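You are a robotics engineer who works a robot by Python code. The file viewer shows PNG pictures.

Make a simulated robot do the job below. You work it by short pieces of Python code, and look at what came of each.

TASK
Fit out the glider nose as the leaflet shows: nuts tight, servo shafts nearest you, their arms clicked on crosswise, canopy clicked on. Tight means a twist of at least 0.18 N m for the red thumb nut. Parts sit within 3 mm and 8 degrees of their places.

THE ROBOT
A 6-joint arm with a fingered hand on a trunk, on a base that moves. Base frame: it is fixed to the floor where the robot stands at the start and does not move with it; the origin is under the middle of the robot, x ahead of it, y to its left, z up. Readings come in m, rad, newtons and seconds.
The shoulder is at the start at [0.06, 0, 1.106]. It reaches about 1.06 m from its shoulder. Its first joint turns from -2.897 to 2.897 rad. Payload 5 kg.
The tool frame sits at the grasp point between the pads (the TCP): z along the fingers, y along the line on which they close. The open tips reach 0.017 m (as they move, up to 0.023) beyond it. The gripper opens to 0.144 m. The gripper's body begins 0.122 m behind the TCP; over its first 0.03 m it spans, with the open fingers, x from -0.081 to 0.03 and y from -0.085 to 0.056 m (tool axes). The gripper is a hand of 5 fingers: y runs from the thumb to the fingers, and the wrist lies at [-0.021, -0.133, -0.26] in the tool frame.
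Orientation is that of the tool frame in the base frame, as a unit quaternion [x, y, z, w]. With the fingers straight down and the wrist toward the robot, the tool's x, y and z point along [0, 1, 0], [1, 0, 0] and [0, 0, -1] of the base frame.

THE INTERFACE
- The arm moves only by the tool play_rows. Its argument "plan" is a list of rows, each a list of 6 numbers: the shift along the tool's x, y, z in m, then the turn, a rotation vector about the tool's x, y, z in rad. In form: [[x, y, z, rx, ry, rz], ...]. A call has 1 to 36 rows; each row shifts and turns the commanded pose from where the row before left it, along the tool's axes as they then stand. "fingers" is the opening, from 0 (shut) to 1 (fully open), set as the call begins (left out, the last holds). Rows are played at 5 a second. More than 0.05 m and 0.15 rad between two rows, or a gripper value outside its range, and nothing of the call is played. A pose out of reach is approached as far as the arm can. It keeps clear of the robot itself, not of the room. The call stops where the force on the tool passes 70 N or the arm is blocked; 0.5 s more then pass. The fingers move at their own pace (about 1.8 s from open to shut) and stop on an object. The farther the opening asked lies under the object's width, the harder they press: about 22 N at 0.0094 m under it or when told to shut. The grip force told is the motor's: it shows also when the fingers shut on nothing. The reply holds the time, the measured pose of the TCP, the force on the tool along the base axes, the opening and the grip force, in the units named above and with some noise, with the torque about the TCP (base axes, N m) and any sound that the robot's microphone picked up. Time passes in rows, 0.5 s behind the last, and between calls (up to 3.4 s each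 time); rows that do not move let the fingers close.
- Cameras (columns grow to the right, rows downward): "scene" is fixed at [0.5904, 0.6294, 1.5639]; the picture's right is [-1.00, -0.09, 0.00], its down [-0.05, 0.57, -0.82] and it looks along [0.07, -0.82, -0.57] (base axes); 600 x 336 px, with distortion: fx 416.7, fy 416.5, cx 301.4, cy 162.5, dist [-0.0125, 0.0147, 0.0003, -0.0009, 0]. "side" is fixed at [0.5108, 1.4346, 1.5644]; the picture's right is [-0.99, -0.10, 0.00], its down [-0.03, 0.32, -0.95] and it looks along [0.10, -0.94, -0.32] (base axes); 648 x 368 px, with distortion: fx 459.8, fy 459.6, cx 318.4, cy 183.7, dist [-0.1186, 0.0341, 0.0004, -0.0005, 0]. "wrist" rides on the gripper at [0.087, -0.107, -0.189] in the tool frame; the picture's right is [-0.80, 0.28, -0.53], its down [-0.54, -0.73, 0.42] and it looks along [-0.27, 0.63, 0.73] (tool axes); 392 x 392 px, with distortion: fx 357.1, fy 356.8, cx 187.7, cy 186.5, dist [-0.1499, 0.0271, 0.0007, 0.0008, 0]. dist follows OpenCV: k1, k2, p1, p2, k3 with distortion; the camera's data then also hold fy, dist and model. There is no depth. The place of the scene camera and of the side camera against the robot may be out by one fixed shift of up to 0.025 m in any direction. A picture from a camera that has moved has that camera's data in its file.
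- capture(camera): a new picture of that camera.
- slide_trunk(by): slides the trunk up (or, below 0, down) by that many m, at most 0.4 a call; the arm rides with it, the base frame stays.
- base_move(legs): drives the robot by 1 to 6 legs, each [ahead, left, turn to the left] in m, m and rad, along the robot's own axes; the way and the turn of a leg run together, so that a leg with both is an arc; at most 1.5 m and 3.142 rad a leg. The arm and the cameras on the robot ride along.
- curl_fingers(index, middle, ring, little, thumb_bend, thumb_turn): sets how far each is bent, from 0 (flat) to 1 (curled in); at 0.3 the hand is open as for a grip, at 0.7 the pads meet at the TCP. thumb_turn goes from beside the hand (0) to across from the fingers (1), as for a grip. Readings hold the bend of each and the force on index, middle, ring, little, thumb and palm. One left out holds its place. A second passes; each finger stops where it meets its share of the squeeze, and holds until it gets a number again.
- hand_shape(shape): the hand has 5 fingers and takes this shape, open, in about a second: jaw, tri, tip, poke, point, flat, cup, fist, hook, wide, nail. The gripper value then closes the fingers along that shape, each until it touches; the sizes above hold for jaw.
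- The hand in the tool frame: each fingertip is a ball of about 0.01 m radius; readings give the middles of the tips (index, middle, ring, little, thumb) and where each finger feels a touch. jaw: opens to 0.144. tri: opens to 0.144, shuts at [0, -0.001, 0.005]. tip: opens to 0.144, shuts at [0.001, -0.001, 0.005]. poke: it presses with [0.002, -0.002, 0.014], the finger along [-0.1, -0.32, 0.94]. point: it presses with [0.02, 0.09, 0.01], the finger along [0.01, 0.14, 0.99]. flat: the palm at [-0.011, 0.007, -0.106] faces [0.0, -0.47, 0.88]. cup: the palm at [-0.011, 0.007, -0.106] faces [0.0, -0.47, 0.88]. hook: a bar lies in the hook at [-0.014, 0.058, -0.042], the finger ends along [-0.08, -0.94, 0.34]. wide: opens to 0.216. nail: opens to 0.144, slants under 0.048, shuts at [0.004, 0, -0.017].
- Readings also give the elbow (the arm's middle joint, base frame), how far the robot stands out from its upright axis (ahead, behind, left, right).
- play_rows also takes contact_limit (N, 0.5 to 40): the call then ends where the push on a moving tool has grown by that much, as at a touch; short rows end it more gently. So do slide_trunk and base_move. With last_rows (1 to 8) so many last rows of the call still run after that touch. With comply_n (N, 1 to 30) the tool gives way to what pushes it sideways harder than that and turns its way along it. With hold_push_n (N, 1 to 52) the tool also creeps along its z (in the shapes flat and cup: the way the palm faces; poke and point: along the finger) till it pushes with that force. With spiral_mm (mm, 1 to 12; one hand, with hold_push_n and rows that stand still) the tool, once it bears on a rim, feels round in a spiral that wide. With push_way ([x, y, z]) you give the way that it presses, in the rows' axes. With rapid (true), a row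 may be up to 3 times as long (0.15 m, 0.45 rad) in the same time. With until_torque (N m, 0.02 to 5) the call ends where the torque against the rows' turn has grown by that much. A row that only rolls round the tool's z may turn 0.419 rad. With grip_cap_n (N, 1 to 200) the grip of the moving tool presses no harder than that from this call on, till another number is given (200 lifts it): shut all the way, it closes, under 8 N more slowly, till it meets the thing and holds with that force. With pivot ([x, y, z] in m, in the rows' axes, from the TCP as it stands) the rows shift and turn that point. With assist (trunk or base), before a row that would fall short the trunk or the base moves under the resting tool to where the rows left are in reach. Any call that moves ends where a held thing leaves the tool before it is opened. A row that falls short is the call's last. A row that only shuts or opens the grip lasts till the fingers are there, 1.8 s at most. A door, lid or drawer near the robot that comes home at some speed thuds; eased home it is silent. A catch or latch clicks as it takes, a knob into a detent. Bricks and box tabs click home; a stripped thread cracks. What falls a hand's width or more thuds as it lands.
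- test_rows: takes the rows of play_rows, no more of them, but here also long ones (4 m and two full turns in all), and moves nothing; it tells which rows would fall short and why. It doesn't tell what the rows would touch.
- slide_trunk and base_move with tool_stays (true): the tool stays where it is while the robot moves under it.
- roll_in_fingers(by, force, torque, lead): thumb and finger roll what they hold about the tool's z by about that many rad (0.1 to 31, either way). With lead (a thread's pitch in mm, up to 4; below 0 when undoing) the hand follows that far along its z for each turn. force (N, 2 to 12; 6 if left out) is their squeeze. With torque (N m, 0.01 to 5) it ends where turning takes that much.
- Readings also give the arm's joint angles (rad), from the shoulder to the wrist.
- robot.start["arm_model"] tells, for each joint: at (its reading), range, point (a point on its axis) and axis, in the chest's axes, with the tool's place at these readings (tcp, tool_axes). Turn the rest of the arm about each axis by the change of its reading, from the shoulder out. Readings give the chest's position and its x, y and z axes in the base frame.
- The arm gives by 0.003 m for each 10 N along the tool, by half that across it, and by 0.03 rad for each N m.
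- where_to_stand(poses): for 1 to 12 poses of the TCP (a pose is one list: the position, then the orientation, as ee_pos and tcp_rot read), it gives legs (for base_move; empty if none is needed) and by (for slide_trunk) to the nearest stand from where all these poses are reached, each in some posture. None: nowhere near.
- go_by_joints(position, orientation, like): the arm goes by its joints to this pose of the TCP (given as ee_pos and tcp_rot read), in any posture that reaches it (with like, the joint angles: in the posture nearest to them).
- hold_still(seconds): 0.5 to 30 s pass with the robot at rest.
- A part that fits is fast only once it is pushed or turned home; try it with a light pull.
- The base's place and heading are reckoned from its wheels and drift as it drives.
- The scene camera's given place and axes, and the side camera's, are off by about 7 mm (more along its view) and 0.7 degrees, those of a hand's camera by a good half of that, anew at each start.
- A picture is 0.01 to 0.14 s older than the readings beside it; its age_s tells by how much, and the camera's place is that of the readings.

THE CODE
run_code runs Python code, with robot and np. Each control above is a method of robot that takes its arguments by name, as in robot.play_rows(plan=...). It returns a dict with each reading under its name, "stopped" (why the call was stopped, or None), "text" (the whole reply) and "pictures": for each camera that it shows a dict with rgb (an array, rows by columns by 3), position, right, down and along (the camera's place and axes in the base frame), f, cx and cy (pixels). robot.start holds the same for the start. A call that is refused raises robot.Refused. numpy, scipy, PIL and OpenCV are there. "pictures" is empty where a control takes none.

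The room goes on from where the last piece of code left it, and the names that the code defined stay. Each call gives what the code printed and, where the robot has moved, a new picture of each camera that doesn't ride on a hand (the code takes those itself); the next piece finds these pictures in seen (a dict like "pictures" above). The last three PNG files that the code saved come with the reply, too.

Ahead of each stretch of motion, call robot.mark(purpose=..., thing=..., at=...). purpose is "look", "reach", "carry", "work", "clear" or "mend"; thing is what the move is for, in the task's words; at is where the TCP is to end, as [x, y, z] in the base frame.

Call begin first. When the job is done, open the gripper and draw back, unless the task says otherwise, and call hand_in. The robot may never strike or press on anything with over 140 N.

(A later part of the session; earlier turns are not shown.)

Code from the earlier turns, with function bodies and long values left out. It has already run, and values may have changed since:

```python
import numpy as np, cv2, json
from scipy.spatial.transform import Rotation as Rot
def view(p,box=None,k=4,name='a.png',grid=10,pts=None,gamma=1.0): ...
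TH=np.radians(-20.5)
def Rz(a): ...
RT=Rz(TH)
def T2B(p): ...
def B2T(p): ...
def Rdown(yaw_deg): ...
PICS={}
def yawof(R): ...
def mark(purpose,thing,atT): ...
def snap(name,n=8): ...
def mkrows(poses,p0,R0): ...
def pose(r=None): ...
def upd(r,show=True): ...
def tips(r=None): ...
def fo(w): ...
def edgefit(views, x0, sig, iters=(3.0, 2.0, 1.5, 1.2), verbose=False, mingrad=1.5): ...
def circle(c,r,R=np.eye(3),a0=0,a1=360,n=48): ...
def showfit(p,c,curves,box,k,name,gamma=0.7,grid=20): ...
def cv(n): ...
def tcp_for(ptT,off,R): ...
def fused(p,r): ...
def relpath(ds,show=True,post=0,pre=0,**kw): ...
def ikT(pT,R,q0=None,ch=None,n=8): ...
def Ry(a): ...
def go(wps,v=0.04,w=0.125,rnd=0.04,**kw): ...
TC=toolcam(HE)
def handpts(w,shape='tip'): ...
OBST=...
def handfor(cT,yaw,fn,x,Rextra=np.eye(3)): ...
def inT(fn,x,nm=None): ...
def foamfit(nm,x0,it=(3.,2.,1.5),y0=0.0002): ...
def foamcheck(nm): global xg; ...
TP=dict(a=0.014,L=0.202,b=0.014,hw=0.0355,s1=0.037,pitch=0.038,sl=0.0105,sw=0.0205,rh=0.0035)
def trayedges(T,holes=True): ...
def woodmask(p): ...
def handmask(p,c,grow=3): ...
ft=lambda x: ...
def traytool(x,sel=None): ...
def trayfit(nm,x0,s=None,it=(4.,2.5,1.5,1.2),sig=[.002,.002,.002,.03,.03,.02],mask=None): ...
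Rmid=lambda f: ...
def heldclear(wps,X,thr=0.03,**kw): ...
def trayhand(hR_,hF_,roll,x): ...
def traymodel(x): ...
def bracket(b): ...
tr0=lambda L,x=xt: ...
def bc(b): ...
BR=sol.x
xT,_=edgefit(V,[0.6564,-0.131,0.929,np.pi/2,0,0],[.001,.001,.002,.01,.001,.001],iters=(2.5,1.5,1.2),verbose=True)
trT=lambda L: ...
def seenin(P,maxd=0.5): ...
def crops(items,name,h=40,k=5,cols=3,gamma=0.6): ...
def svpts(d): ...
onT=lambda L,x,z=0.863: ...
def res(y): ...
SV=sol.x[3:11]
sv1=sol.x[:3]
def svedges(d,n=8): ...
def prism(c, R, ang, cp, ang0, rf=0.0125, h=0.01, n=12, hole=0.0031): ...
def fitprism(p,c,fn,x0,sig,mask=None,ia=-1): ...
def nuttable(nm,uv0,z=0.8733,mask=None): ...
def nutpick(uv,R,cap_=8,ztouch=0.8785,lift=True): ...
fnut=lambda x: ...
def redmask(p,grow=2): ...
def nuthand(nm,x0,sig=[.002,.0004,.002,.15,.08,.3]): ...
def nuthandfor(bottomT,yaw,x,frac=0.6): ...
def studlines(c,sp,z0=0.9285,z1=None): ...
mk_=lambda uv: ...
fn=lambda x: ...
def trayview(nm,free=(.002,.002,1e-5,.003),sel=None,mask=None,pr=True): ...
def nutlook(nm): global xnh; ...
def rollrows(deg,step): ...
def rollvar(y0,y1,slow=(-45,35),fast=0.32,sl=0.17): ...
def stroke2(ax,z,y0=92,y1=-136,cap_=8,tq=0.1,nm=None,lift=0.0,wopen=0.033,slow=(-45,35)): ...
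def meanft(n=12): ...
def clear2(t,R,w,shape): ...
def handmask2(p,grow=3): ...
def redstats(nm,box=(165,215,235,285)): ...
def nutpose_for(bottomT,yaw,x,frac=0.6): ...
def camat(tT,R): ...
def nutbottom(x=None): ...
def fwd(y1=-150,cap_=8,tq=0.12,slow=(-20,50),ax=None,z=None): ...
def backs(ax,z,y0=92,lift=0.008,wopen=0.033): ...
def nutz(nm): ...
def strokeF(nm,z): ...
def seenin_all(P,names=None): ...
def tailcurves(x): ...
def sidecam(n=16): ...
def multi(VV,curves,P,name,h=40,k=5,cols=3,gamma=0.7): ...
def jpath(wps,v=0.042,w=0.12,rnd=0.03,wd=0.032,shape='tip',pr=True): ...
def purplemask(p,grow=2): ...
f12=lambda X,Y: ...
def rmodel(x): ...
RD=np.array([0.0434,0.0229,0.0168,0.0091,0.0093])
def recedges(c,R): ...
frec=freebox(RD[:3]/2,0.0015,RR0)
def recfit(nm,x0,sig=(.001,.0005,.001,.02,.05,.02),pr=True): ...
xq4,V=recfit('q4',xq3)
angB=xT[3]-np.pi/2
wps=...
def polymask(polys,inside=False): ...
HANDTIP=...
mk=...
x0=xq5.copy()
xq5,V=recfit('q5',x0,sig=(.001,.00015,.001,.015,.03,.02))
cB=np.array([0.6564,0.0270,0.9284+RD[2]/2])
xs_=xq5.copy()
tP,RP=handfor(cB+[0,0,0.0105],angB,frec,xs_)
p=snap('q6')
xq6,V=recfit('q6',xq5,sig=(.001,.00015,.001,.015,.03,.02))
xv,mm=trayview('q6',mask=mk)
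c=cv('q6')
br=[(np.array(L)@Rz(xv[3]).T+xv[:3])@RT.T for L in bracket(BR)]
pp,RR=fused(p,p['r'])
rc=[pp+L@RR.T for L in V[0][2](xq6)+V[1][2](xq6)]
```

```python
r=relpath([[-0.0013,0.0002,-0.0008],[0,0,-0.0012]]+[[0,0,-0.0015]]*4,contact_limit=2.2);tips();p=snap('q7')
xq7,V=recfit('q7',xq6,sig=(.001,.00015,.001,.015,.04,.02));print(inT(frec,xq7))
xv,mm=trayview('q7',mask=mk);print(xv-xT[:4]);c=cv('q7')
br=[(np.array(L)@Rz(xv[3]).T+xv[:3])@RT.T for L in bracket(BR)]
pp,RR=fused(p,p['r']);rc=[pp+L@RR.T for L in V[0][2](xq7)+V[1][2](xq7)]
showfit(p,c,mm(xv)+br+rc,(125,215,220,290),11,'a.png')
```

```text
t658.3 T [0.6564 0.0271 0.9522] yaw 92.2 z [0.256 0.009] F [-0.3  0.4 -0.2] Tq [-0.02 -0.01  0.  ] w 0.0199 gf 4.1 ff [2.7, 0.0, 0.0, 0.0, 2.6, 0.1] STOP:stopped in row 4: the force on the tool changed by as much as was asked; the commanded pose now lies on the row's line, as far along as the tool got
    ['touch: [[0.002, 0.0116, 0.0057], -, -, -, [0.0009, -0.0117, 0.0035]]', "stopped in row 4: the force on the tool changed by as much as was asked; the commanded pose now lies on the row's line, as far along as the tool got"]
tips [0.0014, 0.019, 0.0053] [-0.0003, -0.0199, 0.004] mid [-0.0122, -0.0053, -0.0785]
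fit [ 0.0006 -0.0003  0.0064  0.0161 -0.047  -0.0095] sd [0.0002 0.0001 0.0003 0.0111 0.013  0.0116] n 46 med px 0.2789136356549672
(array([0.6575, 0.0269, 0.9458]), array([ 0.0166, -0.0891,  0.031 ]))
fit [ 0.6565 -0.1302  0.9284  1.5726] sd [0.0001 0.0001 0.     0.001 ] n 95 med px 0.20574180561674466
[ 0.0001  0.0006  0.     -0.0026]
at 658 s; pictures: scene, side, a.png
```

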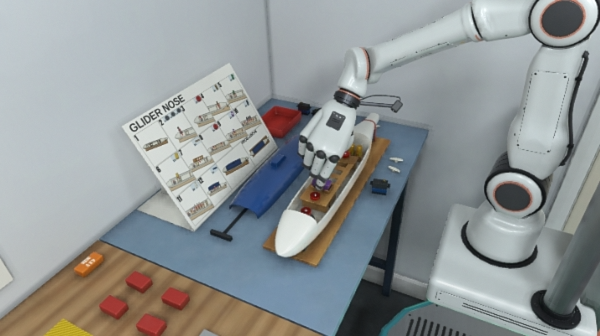

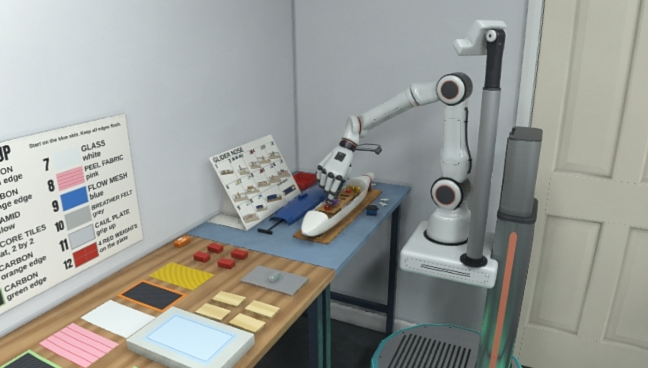

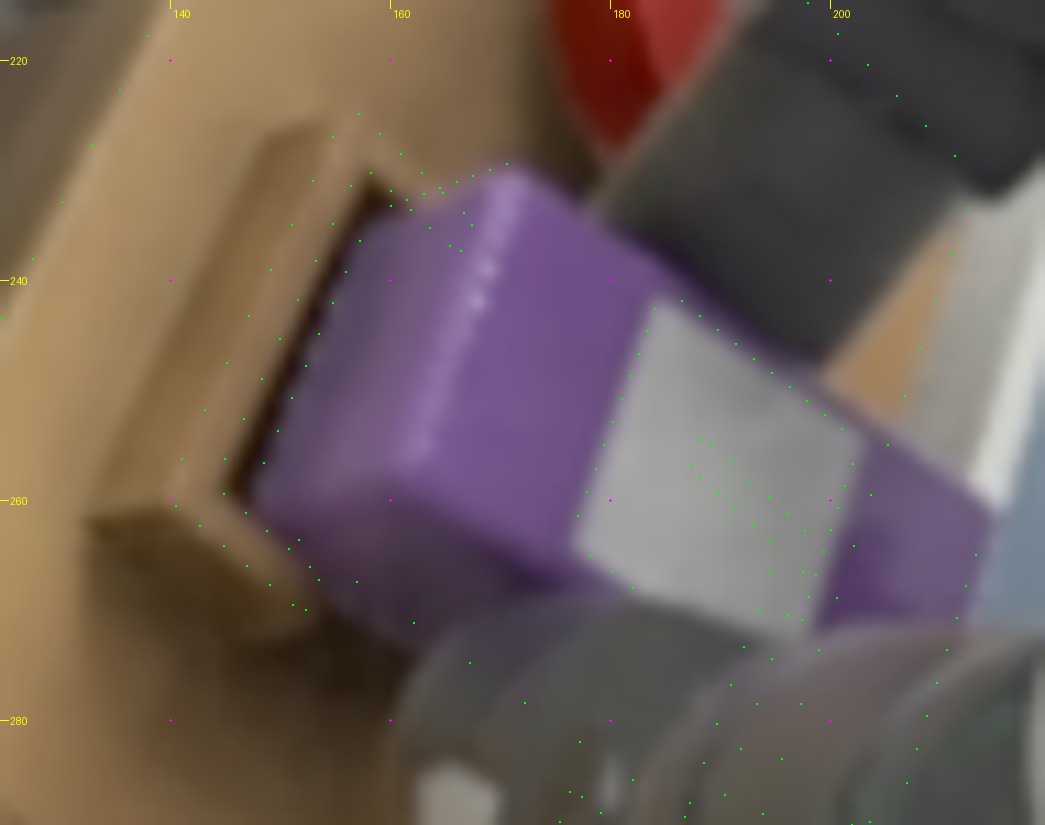

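```python
xs_=xq7.copy();xs_[3]*=0.3;xs_[4]=-0.04;xs_[5]=-0.02
tP,RP=handfor([0.6556,0.0270,0.9462],angB,frec,xs_);print(tP,yawof(RP),B2T(RP[:,2]))
r=go([(tP,RP)],v=0.002,w=0.03,ease=False);p=snap('q8')
xq8,V=recfit('q8',xq7,sig=(.001,.00015,.001,.015,.04,.02));print(inT(frec,xq8))
def recshow(nm,x,V):
    p=PICS[nm];xv,mm=trayview(nm,mask=mk,pr=False);c=cv(nm)
    print('bracket centre',B2T((np.array([BR[0],0,0])@Rz(xv[3]).T+xv[:3])@RT.T))
    br=[(np.array(L)@Rz(xv[3]).T+xv[:3])@RT.T for L in bracket(BR)]
    pp,RR=fused(p,p['r']);rc=[pp+L@RR.T for L in V[0][2](x)+V[1][2](x)]
    showfit(p,c,mm(xv)+br+rc,(125,215,220,290),11,'a.png')
recshow('q8',xq8,V)
```

```text
[0.6551 0.0273 0.9526] 91.29786474892805 [ 0.1762  0.0005 -0.9844]
t659.3 T [0.655  0.0279 0.9528] yaw 91.2 z [0.172 0.002] F [-1.  -0.5 -0.1] Tq [-0.01  0.04  0.01] w 0.0197 gf 4.0 ff [2.6, 0.0, 0.0, 0.0, 2.8, 0.0] 
    ['touch: [[0.0011, 0.0123, 0.0044], -, -, -, [-0.0002, -0.0123, 0.0037]]']
fit [-0.0001 -0.0003  0.0065  0.0119 -0.094   0.0116] sd [0.0001 0.0001 0.0003 0.0099 0.009  0.01  ] n 46 med px 0.10012227037184829
(array([0.6562, 0.0276, 0.9464]), array([ 0.0102, -0.0498,  0.0346]))
bracket centre [0.6563 0.0271 0.9284]
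at 659 s; pictures: scene, side, a.png
```

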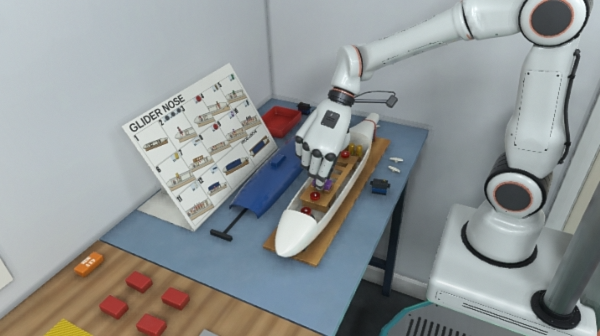

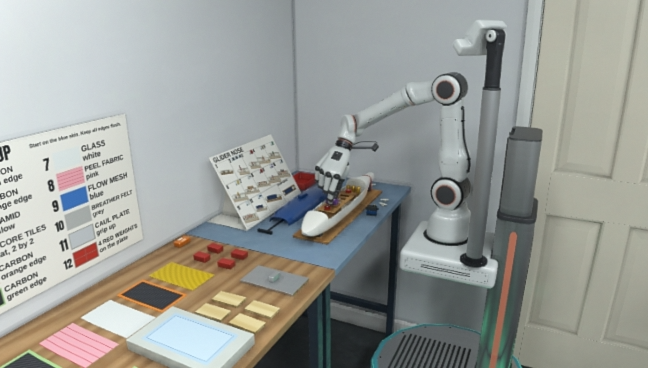

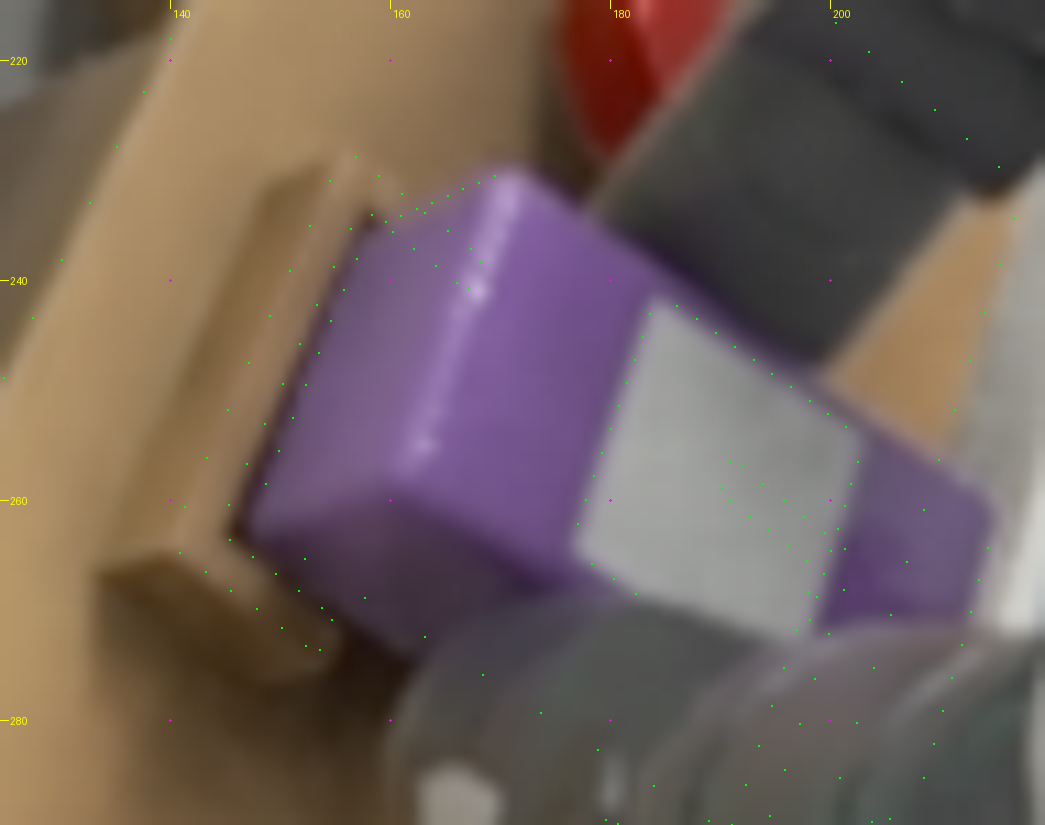

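```python
xs_=xq8.copy();xs_[3]*=0.3;xs_[4]=-0.075;xs_[5]=0.0
tP,RP=handfor([0.6548,0.0263,0.9463],angB,frec,xs_);print(tP,yawof(RP),B2T(RP[:,2]))
p0,R0=pose()
ps=[(T2B(tP),RP)]*2+[(T2B(tP-[0,0,0.0013*i]),RP) for i in range(1,5)]
r=upd(robot.play_rows(plan=mkrows(ps,p0,R0),contact_limit=2.5));p=snap('q9')
xq9,V=recfit('q9',xq8,sig=(.001,.00015,.001,.015,.04,.02));print(inT(frec,xq9));recshow('q9',xq9,V)
```

```text
[0.6538 0.0266 0.9527] 90.15265674377562 [ 0.1417 -0.0023 -0.9899]
t660.8 T [0.6542 0.0263 0.9489] yaw 90.2 z [ 0.149 -0.004] F [ 2.   0.2 -0.1] Tq [ 0.   -0.03 -0.05] w 0.0197 gf 4.0 ff [2.8, 0.0, 0.1, 0.1, 2.6, 0.0] 
    ['touch: [[0.0007, 0.0109, 0.0057], -, -, -, [-0.0004, -0.0124, 0.0041]]']
fit [-0.0004 -0.0003  0.0064  0.0058 -0.0942  0.0034] sd [0.0001 0.0001 0.0003 0.01   0.0092 0.0104] n 43 med px 0.09489997397971844
(array([0.6556, 0.0259, 0.9426]), array([ 0.0005, -0.0265,  0.0083]))
bracket centre [0.6566 0.0275 0.9284]
at 661 s; pictures: scene, side, a.png
```

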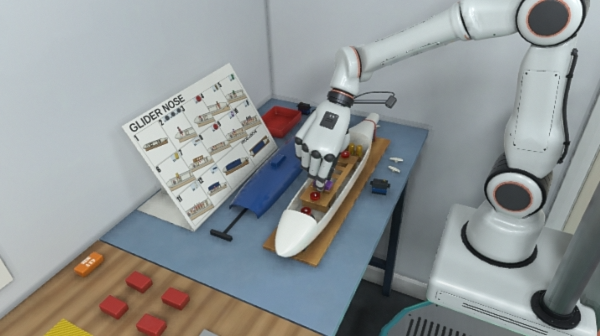

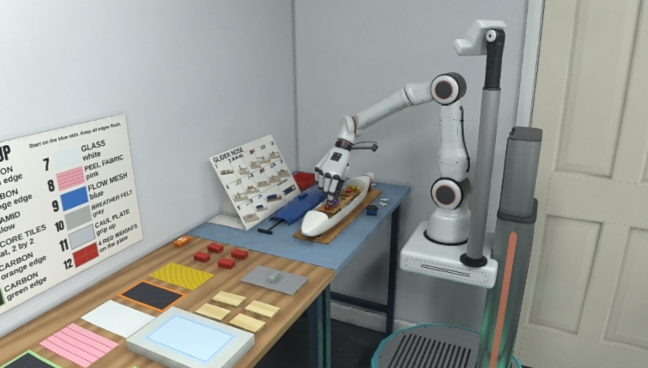

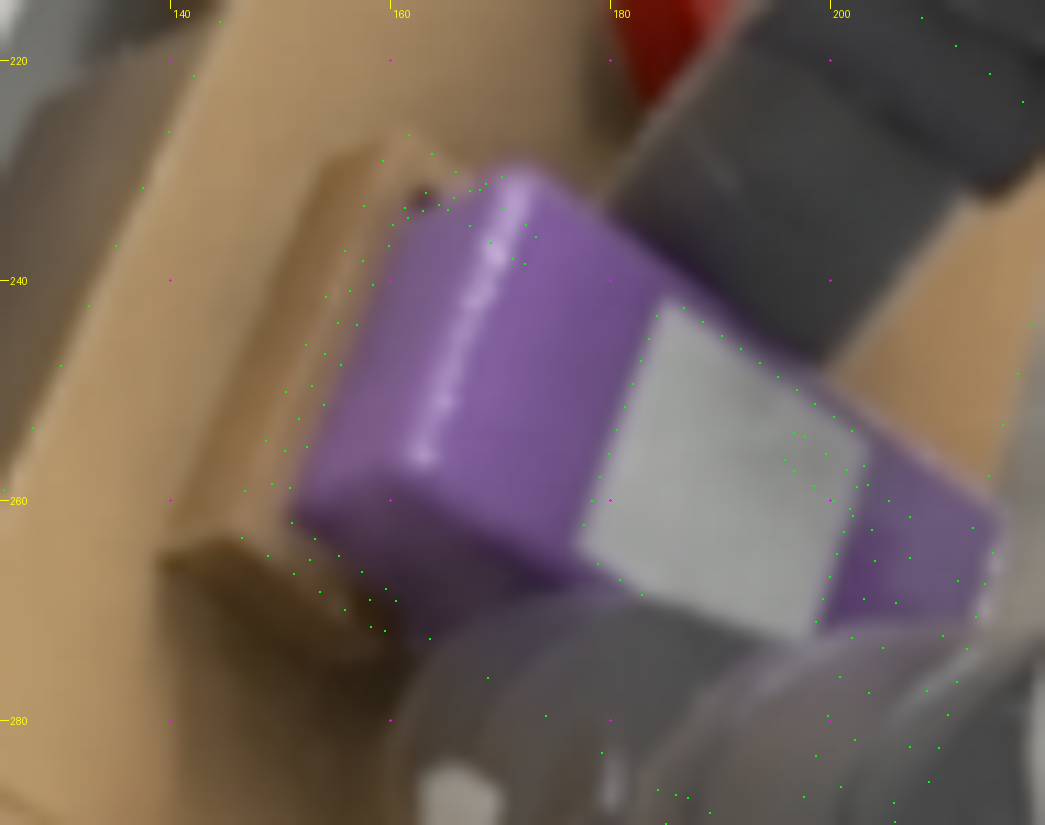

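```python
r=relpath([[0.0003,0,-0.0012]]+[[0,0,-0.0012]]*4,contact_limit=2.5);tips();p=snap('q10')
xq10,V=recfit('q10',xq9,sig=(.001,.00015,.001,.015,.04,.02));print(inT(frec,xq10));recshow('q10',xq10,V)
```

```text
t662.2 T [0.6543 0.0265 0.9457] yaw 90.2 z [ 0.15  -0.005] F [2.7 0.6 1.9] Tq [ 0.03  0.   -0.06] w 0.0185 gf 8.8 ff [8.3, 0.0, 0.1, 0.0, 7.3, 0.0] STOP:stopped in row 5: the force on the tool changed by as much as was asked; the commanded pose now lies on the row's line, as far along as the tool got
    ['touch: [[0.0015, 0.0134, 0.0068], -, -, -, [0.0003, -0.0117, 0.0044]]', "stopped in row 5: the force on the tool changed by as much as was asked; the commanded pose now lies on the row's line, as far along as the tool got"]
tips [0.0014, 0.0181, 0.005] [0.0003, -0.0184, 0.0044] mid [-0.0121, -0.004, -0.0829]
fit [-0.0004 -0.0004  0.0066  0.0111 -0.0674 -0.0052] sd [0.0002 0.0001 0.0003 0.0112 0.0104 0.0109] n 36 med px 0.0903226678145853
(array([0.6557, 0.0261, 0.9393]), array([ 0.005 , -0.0012, -0.0004]))
bracket centre [0.6566 0.0274 0.9284]
at 662 s; pictures: scene, side, a.png
```

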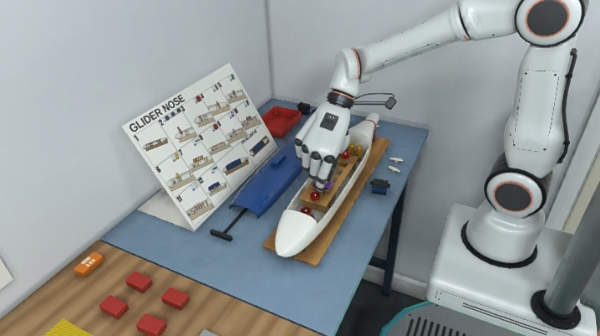

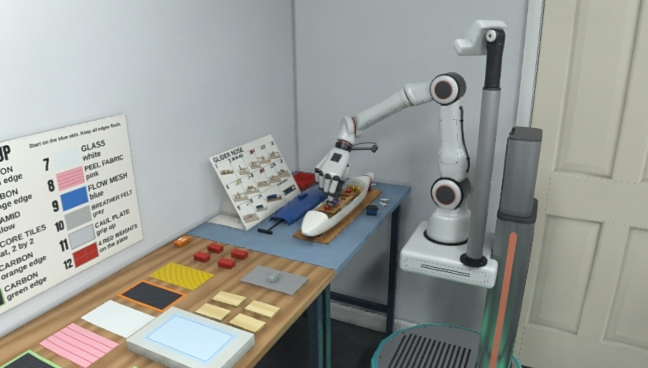

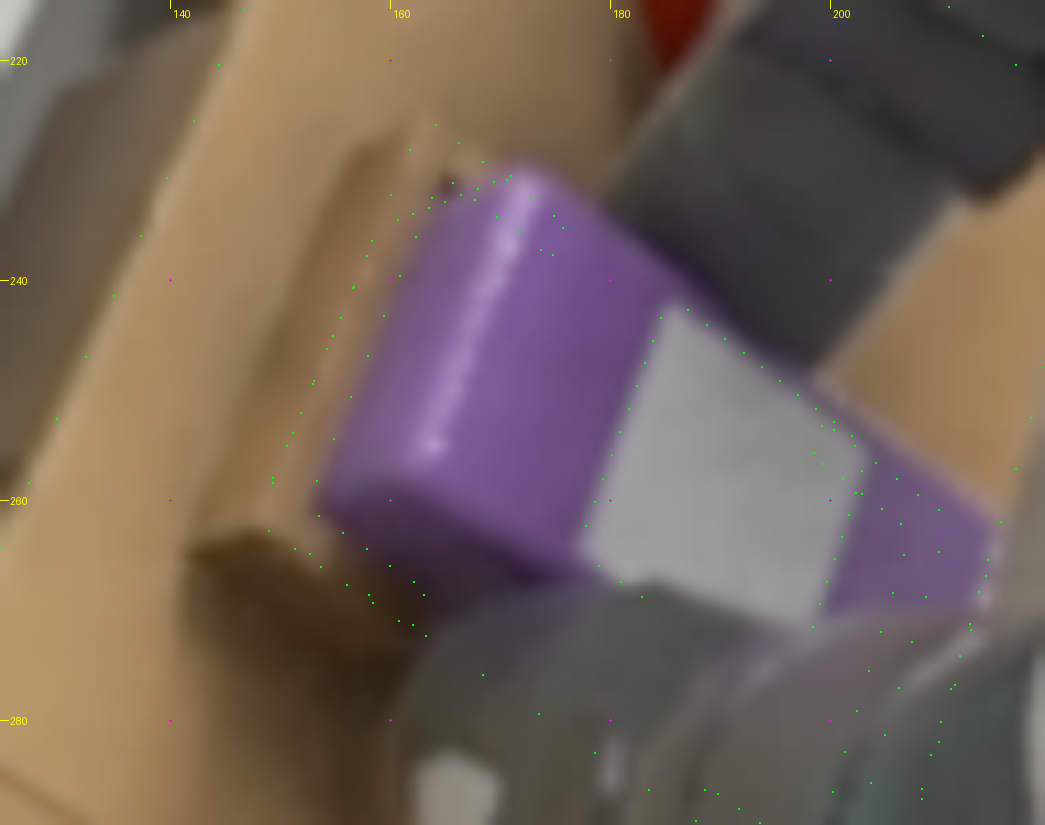

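```python
OBST['rec']=(np.array([0.6557,0.0262,0.92]),np.array([0.0217,0.0115,0.0265]),0)
SLOT=[B2T(trT([TP['s1']+i*TP['pitch'],0,0])) for i in range(3)];print(SLOT)
def svobst(k,c,z0=0.9298):
    OBST['S%d'%k]=(np.array([c[0],c[1],z0]),np.array([0.0193,0.0092,0.0126]),0);OBST['S%ds'%k]=(np.array([c[0]-0.01,c[1],z0]),np.array([0.003,0.003,0.020]),0)
print(sv1)
for ln in (0,-0.1,-0.2):
    R=Rdown(99.4)@Ry(ln);t=tcp_for([0.5414,-0.0995,0.895],[0,-0.0005,0.005],R);q,ok,sv=ikT(t,R,n=20)
    print(ln,[o for o in clear2(t,R,0.03,'tip') if not o[1].startswith('sv1')][:4],q.round(2),ok)
sav=dict(OBST)
for k in (2,1,0):
    for h in (0.014,0.017,0.020,0.023):
        R=Rdown(90)@Ry(-0.1);t=tcp_for([*SLOT[k][:2],0.9298+h],[0,-0.0005,0.005],R)
        print(k,h,clear2(t,R,0.022,'tip')[:3])
    svobst(k,SLOT[k])
OBST.clear();OBST.update(sav)
X,rad,nm=handpts(0.022,'tip');print([(n,x.round(3).tolist(),round(float(r_),4)) for x,r_,n in zip(X,rad,nm) if n in('idx1','th1','idx2','th2')])
```

```text
[array([ 0.6563, -0.0941,  0.9284]), array([ 0.6561, -0.0562,  0.9284]), array([ 0.6559, -0.0183,  0.9284])]
[ 0.5414 -0.0995  3.3061]
0 [(22, 'rimN', 'curl'), (38, 'board', 'th1'), (55, 'nutR', 'curl'), (62, 'brk1', 'curl')] [ 0.46  0.02  0.    2.21  0.04  1.62 -2.91] True
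-0.1 [(28, 'rimN', 'curl'), (38, 'board', 'th1'), (62, 'nutR', 'curl'), (69, 'brk1', 'curl')] [ 0.5  -0.04  0.    2.27  0.1   1.58 -3.  ] True
-0.2 [(35, 'rimN', 'curl'), (38, 'board', 'th1'), (69, 'nutR', 'curl'), (70, 'table', 'curl')] [ 0.55 -0.09  0.    2.33  0.17  1.54 -3.  ] False
2 0.014 [(-2, 'rec', 'idx1'), (6, 'brk1', 'idx1'), (7, 'brk2', 'idx1')]
2 0.017 [(0, 'rec', 'idx1'), (8, 'brk1', 'idx1'), (8, 'brk2', 'idx1')]
2 0.02 [(2, 'rec', 'idx1'), (9, 'brk1', 'idx1'), (10, 'brk2', 'idx1')]
2 0.023 [(3, 'rec', 'idx1'), (12, 'brk1', 'idx1'), (12, 'brk2', 'idx1')]
1 0.014 [(-3, 'S2', 'idx1'), (0, 'S2s', 'idx1'), (28, 'nutR', 'th1')]
1 0.017 [(-2, 'S2', 'idx1'), (1, 'S2s', 'idx1'), (30, 'nutR', 'th1')]
1 0.02 [(0, 'S2', 'idx1'), (3, 'S2s', 'idx1'), (32, 'nutR', 'th1')]
1 0.023 [(3, 'S2', 'idx1'), (4, 'S2s', 'idx1'), (33, 'nutR', 'th1')]
0 0.014 [(-3, 'S1', 'idx1'), (-3, 'nutR', 'th1'), (0, 'S1s', 'idx1')]
0 0.017 [(-2, 'S1', 'idx1'), (0, 'nutR', 'th1'), (1, 'S1s', 'idx1')]
0 0.02 [(0, 'S1', 'idx1'), (3, 'S1s', 'idx1'), (3, 'nutR', 'th1')]
0 0.023 [(3, 'S1', 'idx1'), (4, 'S1s', 'idx1'), (6, 'nutR', 'th1')]
[('idx1', [0.0, 0.021, 0.005], 0.01), ('idx1', [0.001, 0.026, -0.002], 0.0098), ('idx1', [0.002, 0.03, -0.009], 0.0097), ('idx1', [0.003, 0.035, -0.016], 0.0095), ('idx2', [0.003, 0.035, -0.016], 0.0095), ('idx2', [0.004, 0.039, -0.026], 0.0098), ('idx2', [0.005, 0.042, -0.035], 0.0102), ('idx2', [0.006, 0.046, -0.045], 0.0105), ('th1', [0.0, -0.021, 0.004], 0.01), ('th1', [0.0, -0.025, -0.004], 0.0107), ('th1', [0.0, -0.03, -0.012], 0.0113), ('th1', [0.0, -0.034, -0.02], 0.012), ('th2', [0.0, -0.034, -0.02], 0.012), ('th2', [0.001, -0.038, -0.033], 0.0127), ('th2', [0.002, -0.042, -0.047], 0.0133), ('th2', [0.003, -0.046, -0.06], 0.014)]
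at 662 s; pictures: none, as the robot has not moved
```

```python
pT=B2T(pose()[0]);mark('clear','receiver',pT+[0,0,0.02])
r=relpath([[0,0,0.0005],[0,0,0.004],[0,0,0.012]],fingers=fo(0.026));snap('r0')
RS=Rdown(99.4);tS=tcp_for([0.5414,-0.0995,0.8955],[0,-0.0005,0.005],RS)
mark('reach','servo',tS);pT=B2T(pose()[0])
wps=[(pT+[-0.01,-0.01,0.018],None),([0.57,-0.07,0.975],Rdown(97)),(tS+[0,0,0.036],RS)]
jpath(wps,v=0.035,wd=0.03,pr=False)
r=go(wps,v=0.035,w=0.1,rnd=0.025,fingers=fo(0.030));tips();p=snap('r1');c=cv('r1')
E=svedges(SV);showfit(p,c,[onT(L,sv1) for L in E.values()],(90,200,220,330),8,'a.png')
view(p,None,3,'b.png',grid=50,gamma=0.7);view(PICS['r0'],(100,180,240,320),6,'c.png',grid=50,gamma=0.7)
```

```text
t663.9 T [0.6525 0.0266 0.961 ] yaw 90.2 z [ 0.149 -0.005] F [0.3 0.1 1. ] Tq [-0.04 -0.01 -0.05] w 0.0269 gf 0.0 ff [0.0, 0.0, 0.0, 0.0, 0.0, 0.1] 
max dq 0.11 min q2 -0.08 [(12, 'rec', 'idx1'), (22, 'brk1', 'idx1'), (23, 'nutF', 'idx1'), (25, 'sv1s', 'th1'), (26, 'sv1', 'idx1')] (True, 'every row is in reach\n')
t665.8 T [ 0.5423 -0.0988  0.9363] yaw 99.5 z [-0.     0.005] F [-0.4  0.5 -0.1] Tq [-0.02  0.02 -0.02] w 0.0318 gf 0.0 ff [0.1, 0.1, 0.1, 0.0, 0.0, 0.1] 
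tips [0.0006, 0.0264, 0.0044] [0.0006, -0.0261, 0.0041] mid [-0.0122, -0.006, -0.0666]
at 666 s; pictures: scene, side, a.png, b.png, c.png
```

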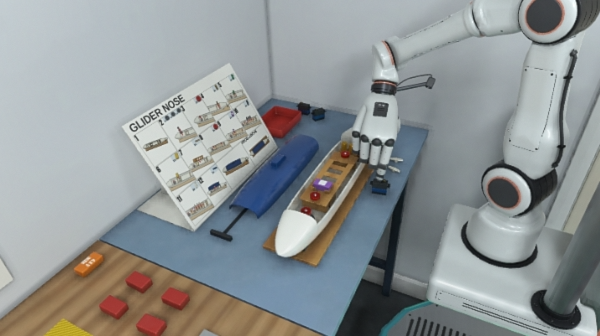

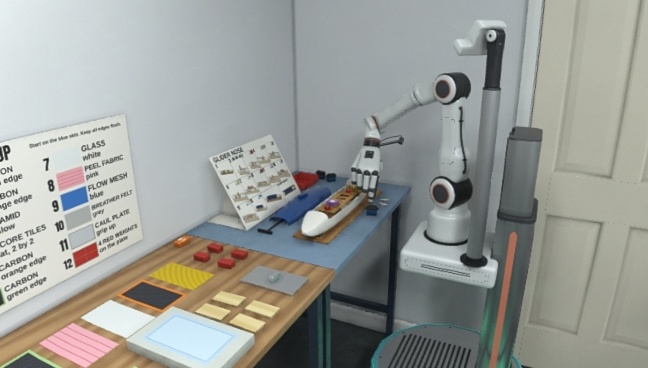

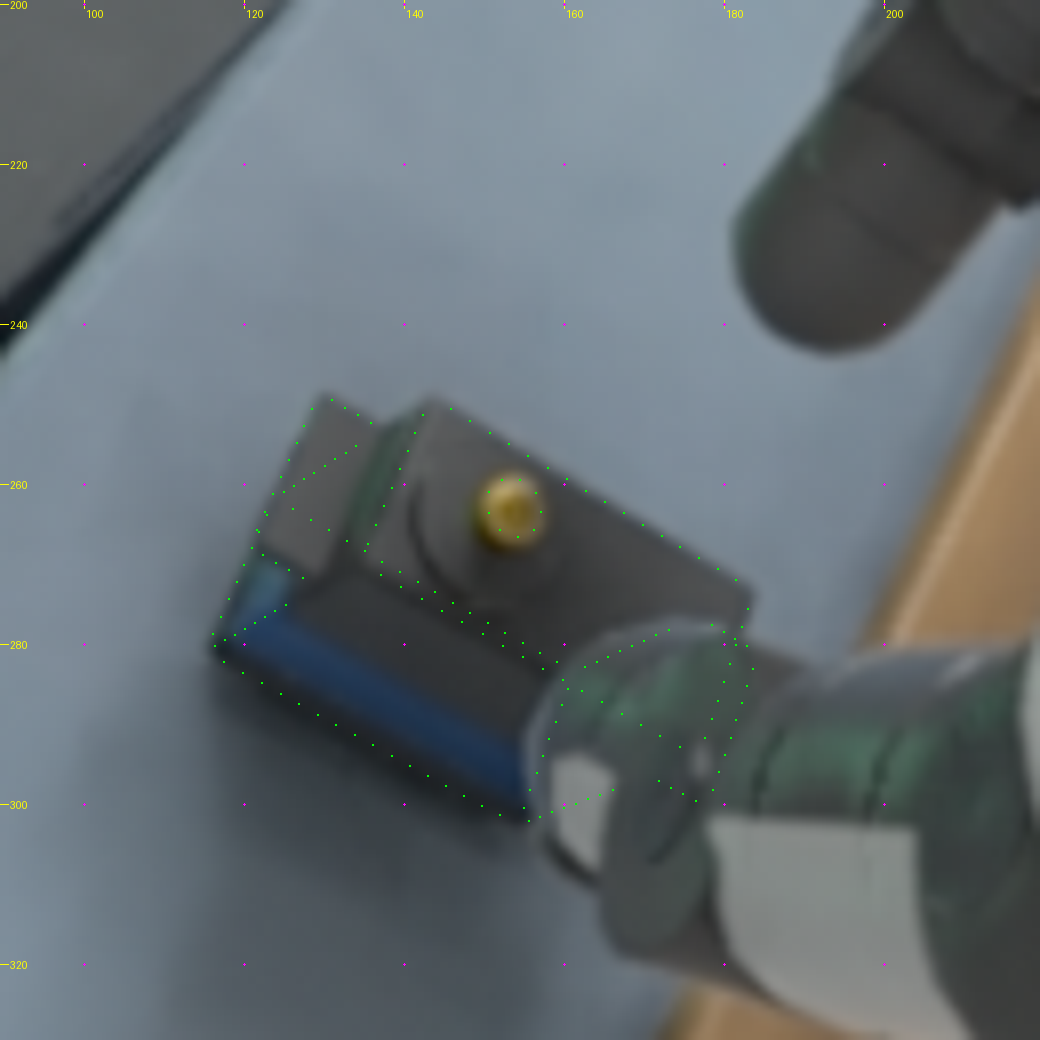

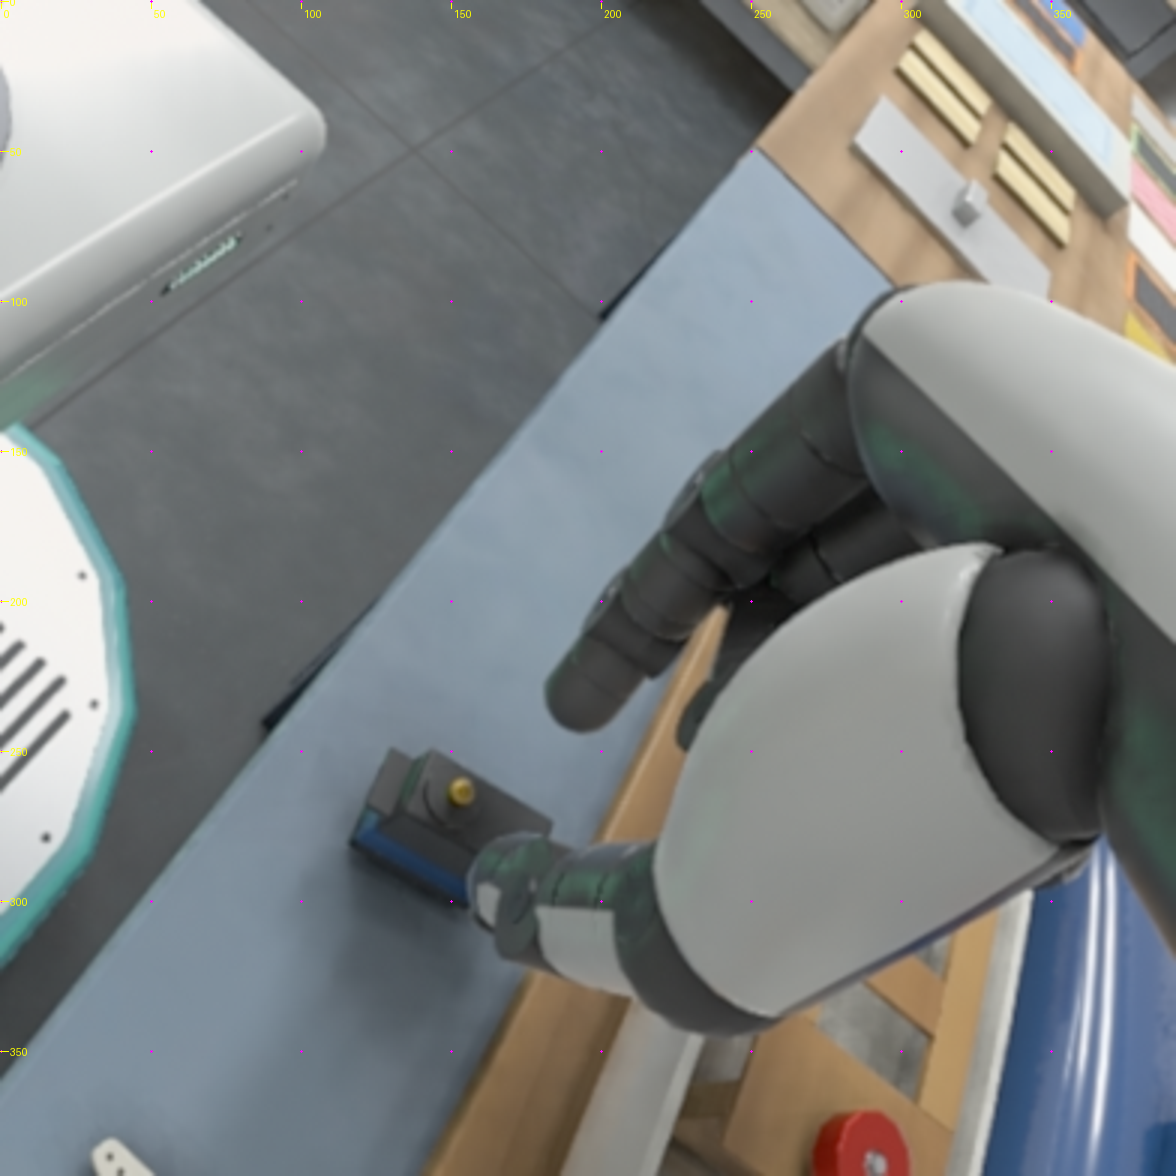

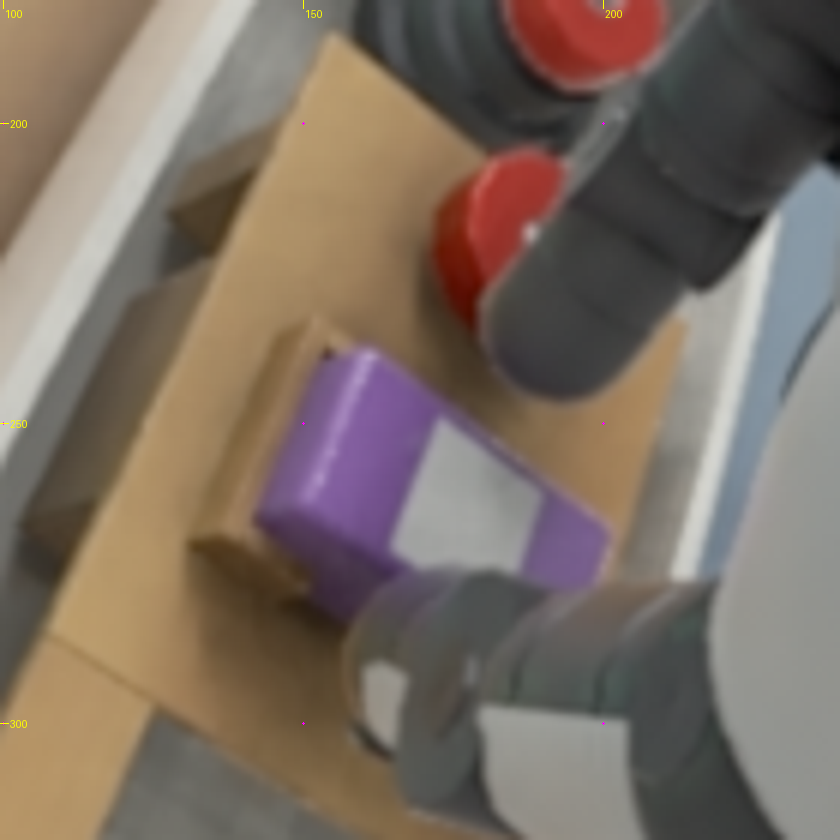

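```python
SVK=[('top',-1),('tope',1),('tope',-1),('tabe',1),('tabs',1,-1),('tabs',1,1),('bot',1),('top',1)]
def svl(d,keys=SVK,shaft=True):
    E=svedges(d);L=[E[k] for k in keys]
    L.append(np.linspace([d[0]/2,d[1]*0.45,0],[d[0]/2,d[1]*0.05,0],4))
    if shaft: L.append(circle([d[6],0,d[7]-0.0007],0.0031,n=10,a1=324))
    return L
THUMB=[(153,290),(157,279),(168,273),(182,274),(215,276),(230,300),(225,342),(195,322),(165,320),(155,305)]
mk1=polymask([THUMB])
fs=lambda x:[onT(L,x[:3]) for L in svl(x[3:])]
xs1,tg=edgefit([(p,c,fs,mk1)],np.r_[sv1,SV],[.002,.002,.03]+[.0005]*8,iters=(2.,1.5,1.2,1.),verbose=True)
showfit(p,c,fs(xs1),(108,240,190,310),12,'a.png',gamma=0.6)
```

```text
fit [ 0.5413 -0.0994  3.2923  0.0383  0.0185  0.0369  0.054   0.0171  0.0271
  0.0095  0.0436] sd [0.0002 0.0002 0.0066 0.0004 0.0002 0.0003 0.0004 0.0002 0.0004 0.0002
 0.0003] n 59 med px 0.1601045222059574
at 666 s; pictures: a.png
```

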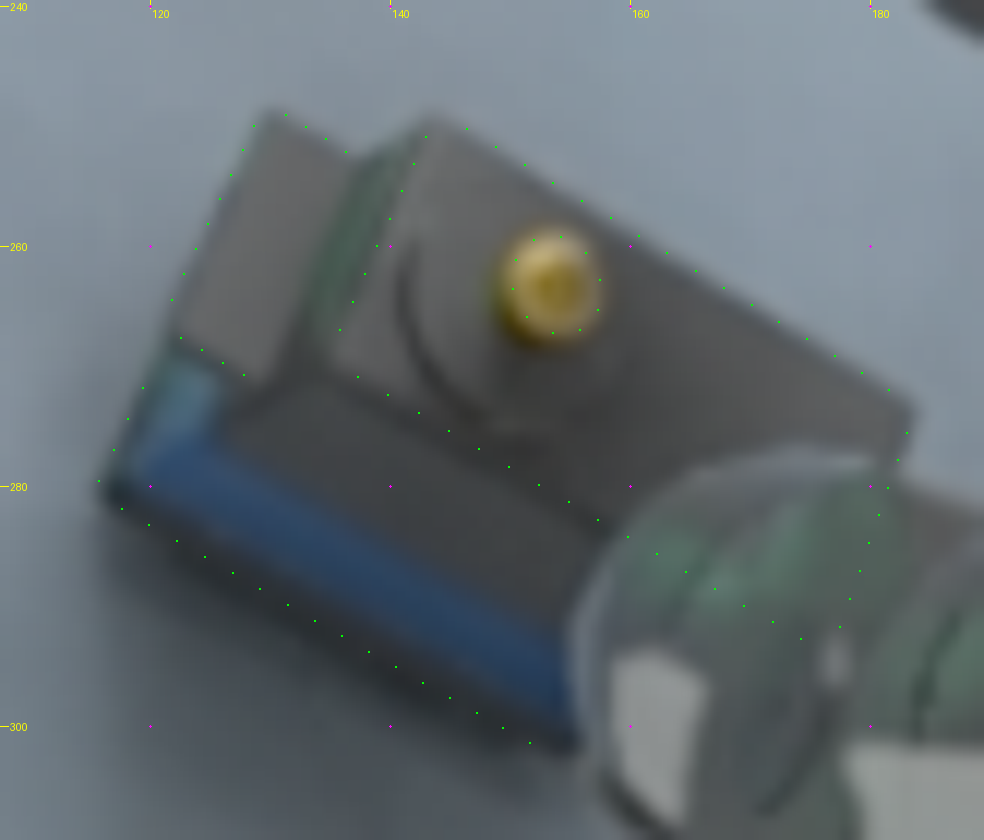

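```python
SV=xs1[3:].copy();sv1=xs1[:3].copy()
def svpick(sv,R,zb=0.8948,cap_=10,nm='r2'):
    t=tcp_for([sv[0],sv[1],zb],[0.0005,0.0,0.0045],R);p0,R0=pose();pT=B2T(p0)
    r=go([(np.r_[t[:2],t[2]+0.016],R),(t,R)],v=0.011,rnd=0.004,show=False)
    e=t-B2T(pose()[0]);print('err',e)
    r=relpath([e*0.8*(np.abs(e)>0.0006)],post=4,fingers=0.0,grip_cap_n=cap_);tips();snap(nm);return r
RS=Rdown(np.degrees(sv1[2])-90)
r=svpick(sv1,RS)
mark('carry','servo',[*SLOT[2][:2],0.956])
r=relpath([[0,0,0.004],[0,0,0.010],[0,0,0.016]]);tips();snap('r3')
crops([(n,B2T(fused(PICS[n],PICS[n]['r'])[0])-[0,0,0.012]) for n in ('r2','r3')],'a.png',h=50,k=6,cols=2,gamma=0.6)
```

```text
err [ 0.0004 -0.0006 -0.0005]
t669.2 T [ 0.542  -0.1001  0.9007] yaw 98.8 z [-0.002  0.002] F [0.8 0.2 0.4] Tq [-0.02  0.02  0.01] w 0.0161 gf 9.7 ff [8.8, 0.1, 0.0, 0.1, 8.8, 0.1] 
    ['mean force: [0.06, -0.02, 0.01]', 'touch: [[0.0009, 0.0112, 0.0061], -, -, -, [0.001, -0.0086, 0.0036]]']
tips [0.0005, 0.0183, 0.0061] [0.0014, -0.0187, 0.0039] mid [-0.0124, -0.0034, -0.0825]
t670.3 T [ 0.5424 -0.1006  0.9333] yaw 98.7 z [ 0.001 -0.001] F [ 0.5 -0.7 -1. ] Tq [-0.03  0.04 -0.01] w 0.016 gf 10.1 ff [8.8, 0.0, 0.1, 0.0, 8.7, 0.1] 
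    ['touch: [[0.0011, 0.0109, 0.0045], -, -, -, [0.0013, -0.0094, 0.0042]]']
tips [0.0005, 0.0183, 0.0061] [0.0014, -0.0187, 0.0039] mid [-0.0113, -0.003, -0.0827]
at 670 s; pictures: scene, side, a.png
```

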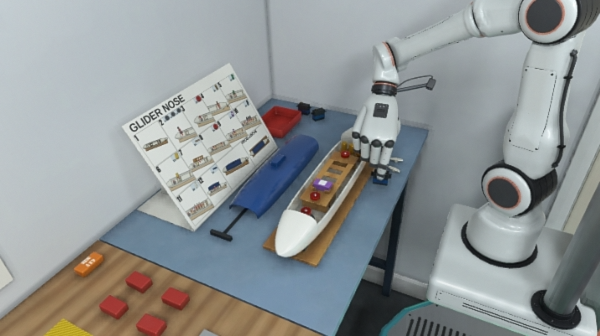

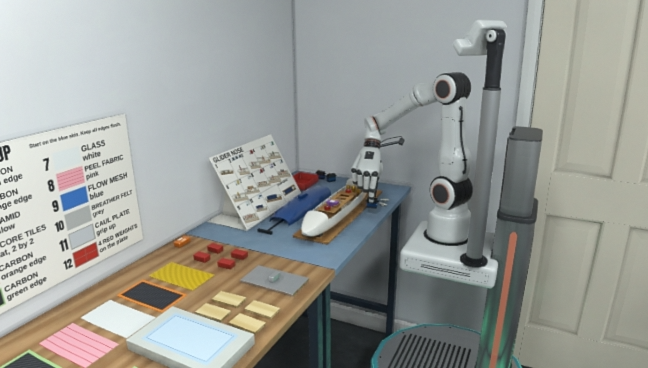

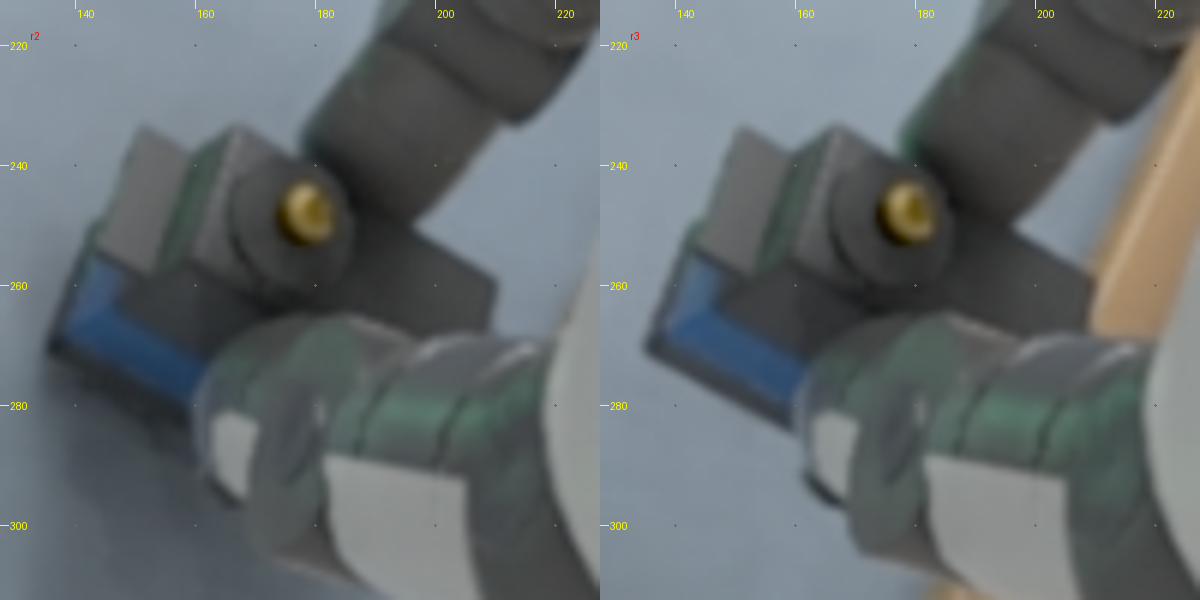

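```python
ZG=SV[2]-0.004
def svhandinit(nm,sv):
    global RSV0
    p_,R_=fused(PICS[nm],PICS[nm]['r']);RSV0=R_.T@Rz(TH+sv[2]);return np.r_[(T2B([sv[0],sv[1],0.863+ZG])-p_)@R_,0,0,0]
fsv=lambda x:(np.array(x[:3]),RSV0@Rot.from_rotvec(x[3:6]).as_matrix(),None,None)
THUMB2=[(157,280),(163,268),(174,262),(190,262),(200,266),(220,264),(230,300),(225,342),(195,322),(165,320),(158,300)]
INDEX2=[(175,237),(182,222),(215,222),(200,253),(186,250)]
mk2=polymask([THUMB2,INDEX2])
def svlines(x):
    c_,R_,_,_=fsv(x);return [c_+(L-[0,0,ZG])@R_.T for L in svl(SV,[k for k in SVK if k!=('top',1)])]
def svfit(nm,x0,sig=(.001,.0002,.001,.02,.03,.02),pr=True):
    x,tg=edgefit([(PICS[nm],TC,svlines,mk2)],x0,sig,iters=(2.,1.5,1.2,1.),verbose=pr);return x
def svbottom(x,nm=None):
    pp,RR=pose() if nm is None else fused(PICS[nm],PICS[nm]['r']);c_,R_,_,_=fsv(x);Rw=Rz(-TH)@RR@R_
    return B2T(pp+RR@(c_-R_[:,2]*ZG)),Rot.from_matrix(Rw@Rz(np.pi+xT[3]-np.pi/2).T).as_rotvec()
def svhandfor(botT,x,frac=1.0):
    y=np.array(x);y[3:6]*=frac;c_,R_,_,_=fsv(y);cb=fsv(x)[0]-fsv(x)[1][:,2]*ZG
    Rh=Rz(TH+np.pi+xT[3]-np.pi/2)@R_.T;return np.array(botT)-B2T(Rh@cb),Rh
x0=svhandinit('r2',sv1);print(x0)
xr2_=svfit('r2',x0,(.001,.001,.0002,.004,.004,.02));xr3=svfit('r3',xr2_,(.001,.0003,.0005,.01,.02,.02))
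showfit(PICS['r3'],TC,svlines(xr3),(125,225,220,295),11,'a.png',gamma=0.6)
ZTR=0.9298
tP,RP=svhandfor([*SLOT[2][:2],ZTR+0.006],xr3);print(tP,yawof(RP),B2T(RP[:,2]))
pT=B2T(pose()[0])
wps=[([0.548,-0.098,0.975],None),([0.60,-0.07,0.992],RP),(tP+[-0.012,-0.012,0.016],RP),(tP,RP)]
jpath(wps,v=0.028,wd=0.017,pr=False)
def svcorners(x):
    c_,R_,_,_=fsv(x);L,W,H,Lt,Wt,Ht=SV[:6]
    P=np.array([[sx*L/2,sy*W/2,0] for sx in(-1,0,1) for sy in(-1,1)]+[[sx*Lt/2,sy*W/2,Ht-0.003] for sx in(-1,1) for sy in(-1,1)])
    return c_+(P-[0,0,ZG])@R_.T
for k in ('sv1','sv1t','sv1s'): OBST.pop(k,None)
heldclear(wps,svcorners(xr3),v=0.01,rnd=0.025)
```

```text
[0.0006 0.0008 0.0048 0.     0.     0.    ]
fit [ 0.0011  0.0007  0.0049  0.0016 -0.      0.0143] sd [0.0001 0.0002 0.0002 0.0038 0.0032 0.0055] n 45 med px 0.10692335869047705
fit [ 0.0011  0.0006  0.0047  0.03   -0.0036  0.0156] sd [0.0001 0.0002 0.0003 0.0065 0.0049 0.0061] n 52 med px 0.10909234176372129
[ 0.657  -0.0191  0.9734] 89.50389673991948 [ 0.0021  0.0319 -0.9995]
max dq 0.10 min q2 -0.06 [(17, 'rec', 'idx1'), (26, 'brk2', 'idx1'), (27, 'brk1', 'idx1'), (31, 'sv1s', 'idx1'), (35, 'sv1', 'idx1')] (True, 'every row is in reach\n')
  held clear: [(19, 'rimN'), (20, 'brk1'), (20, 'brk2'), (24, 'rec')]
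at 670 s; pictures: scene, side, a.png
```

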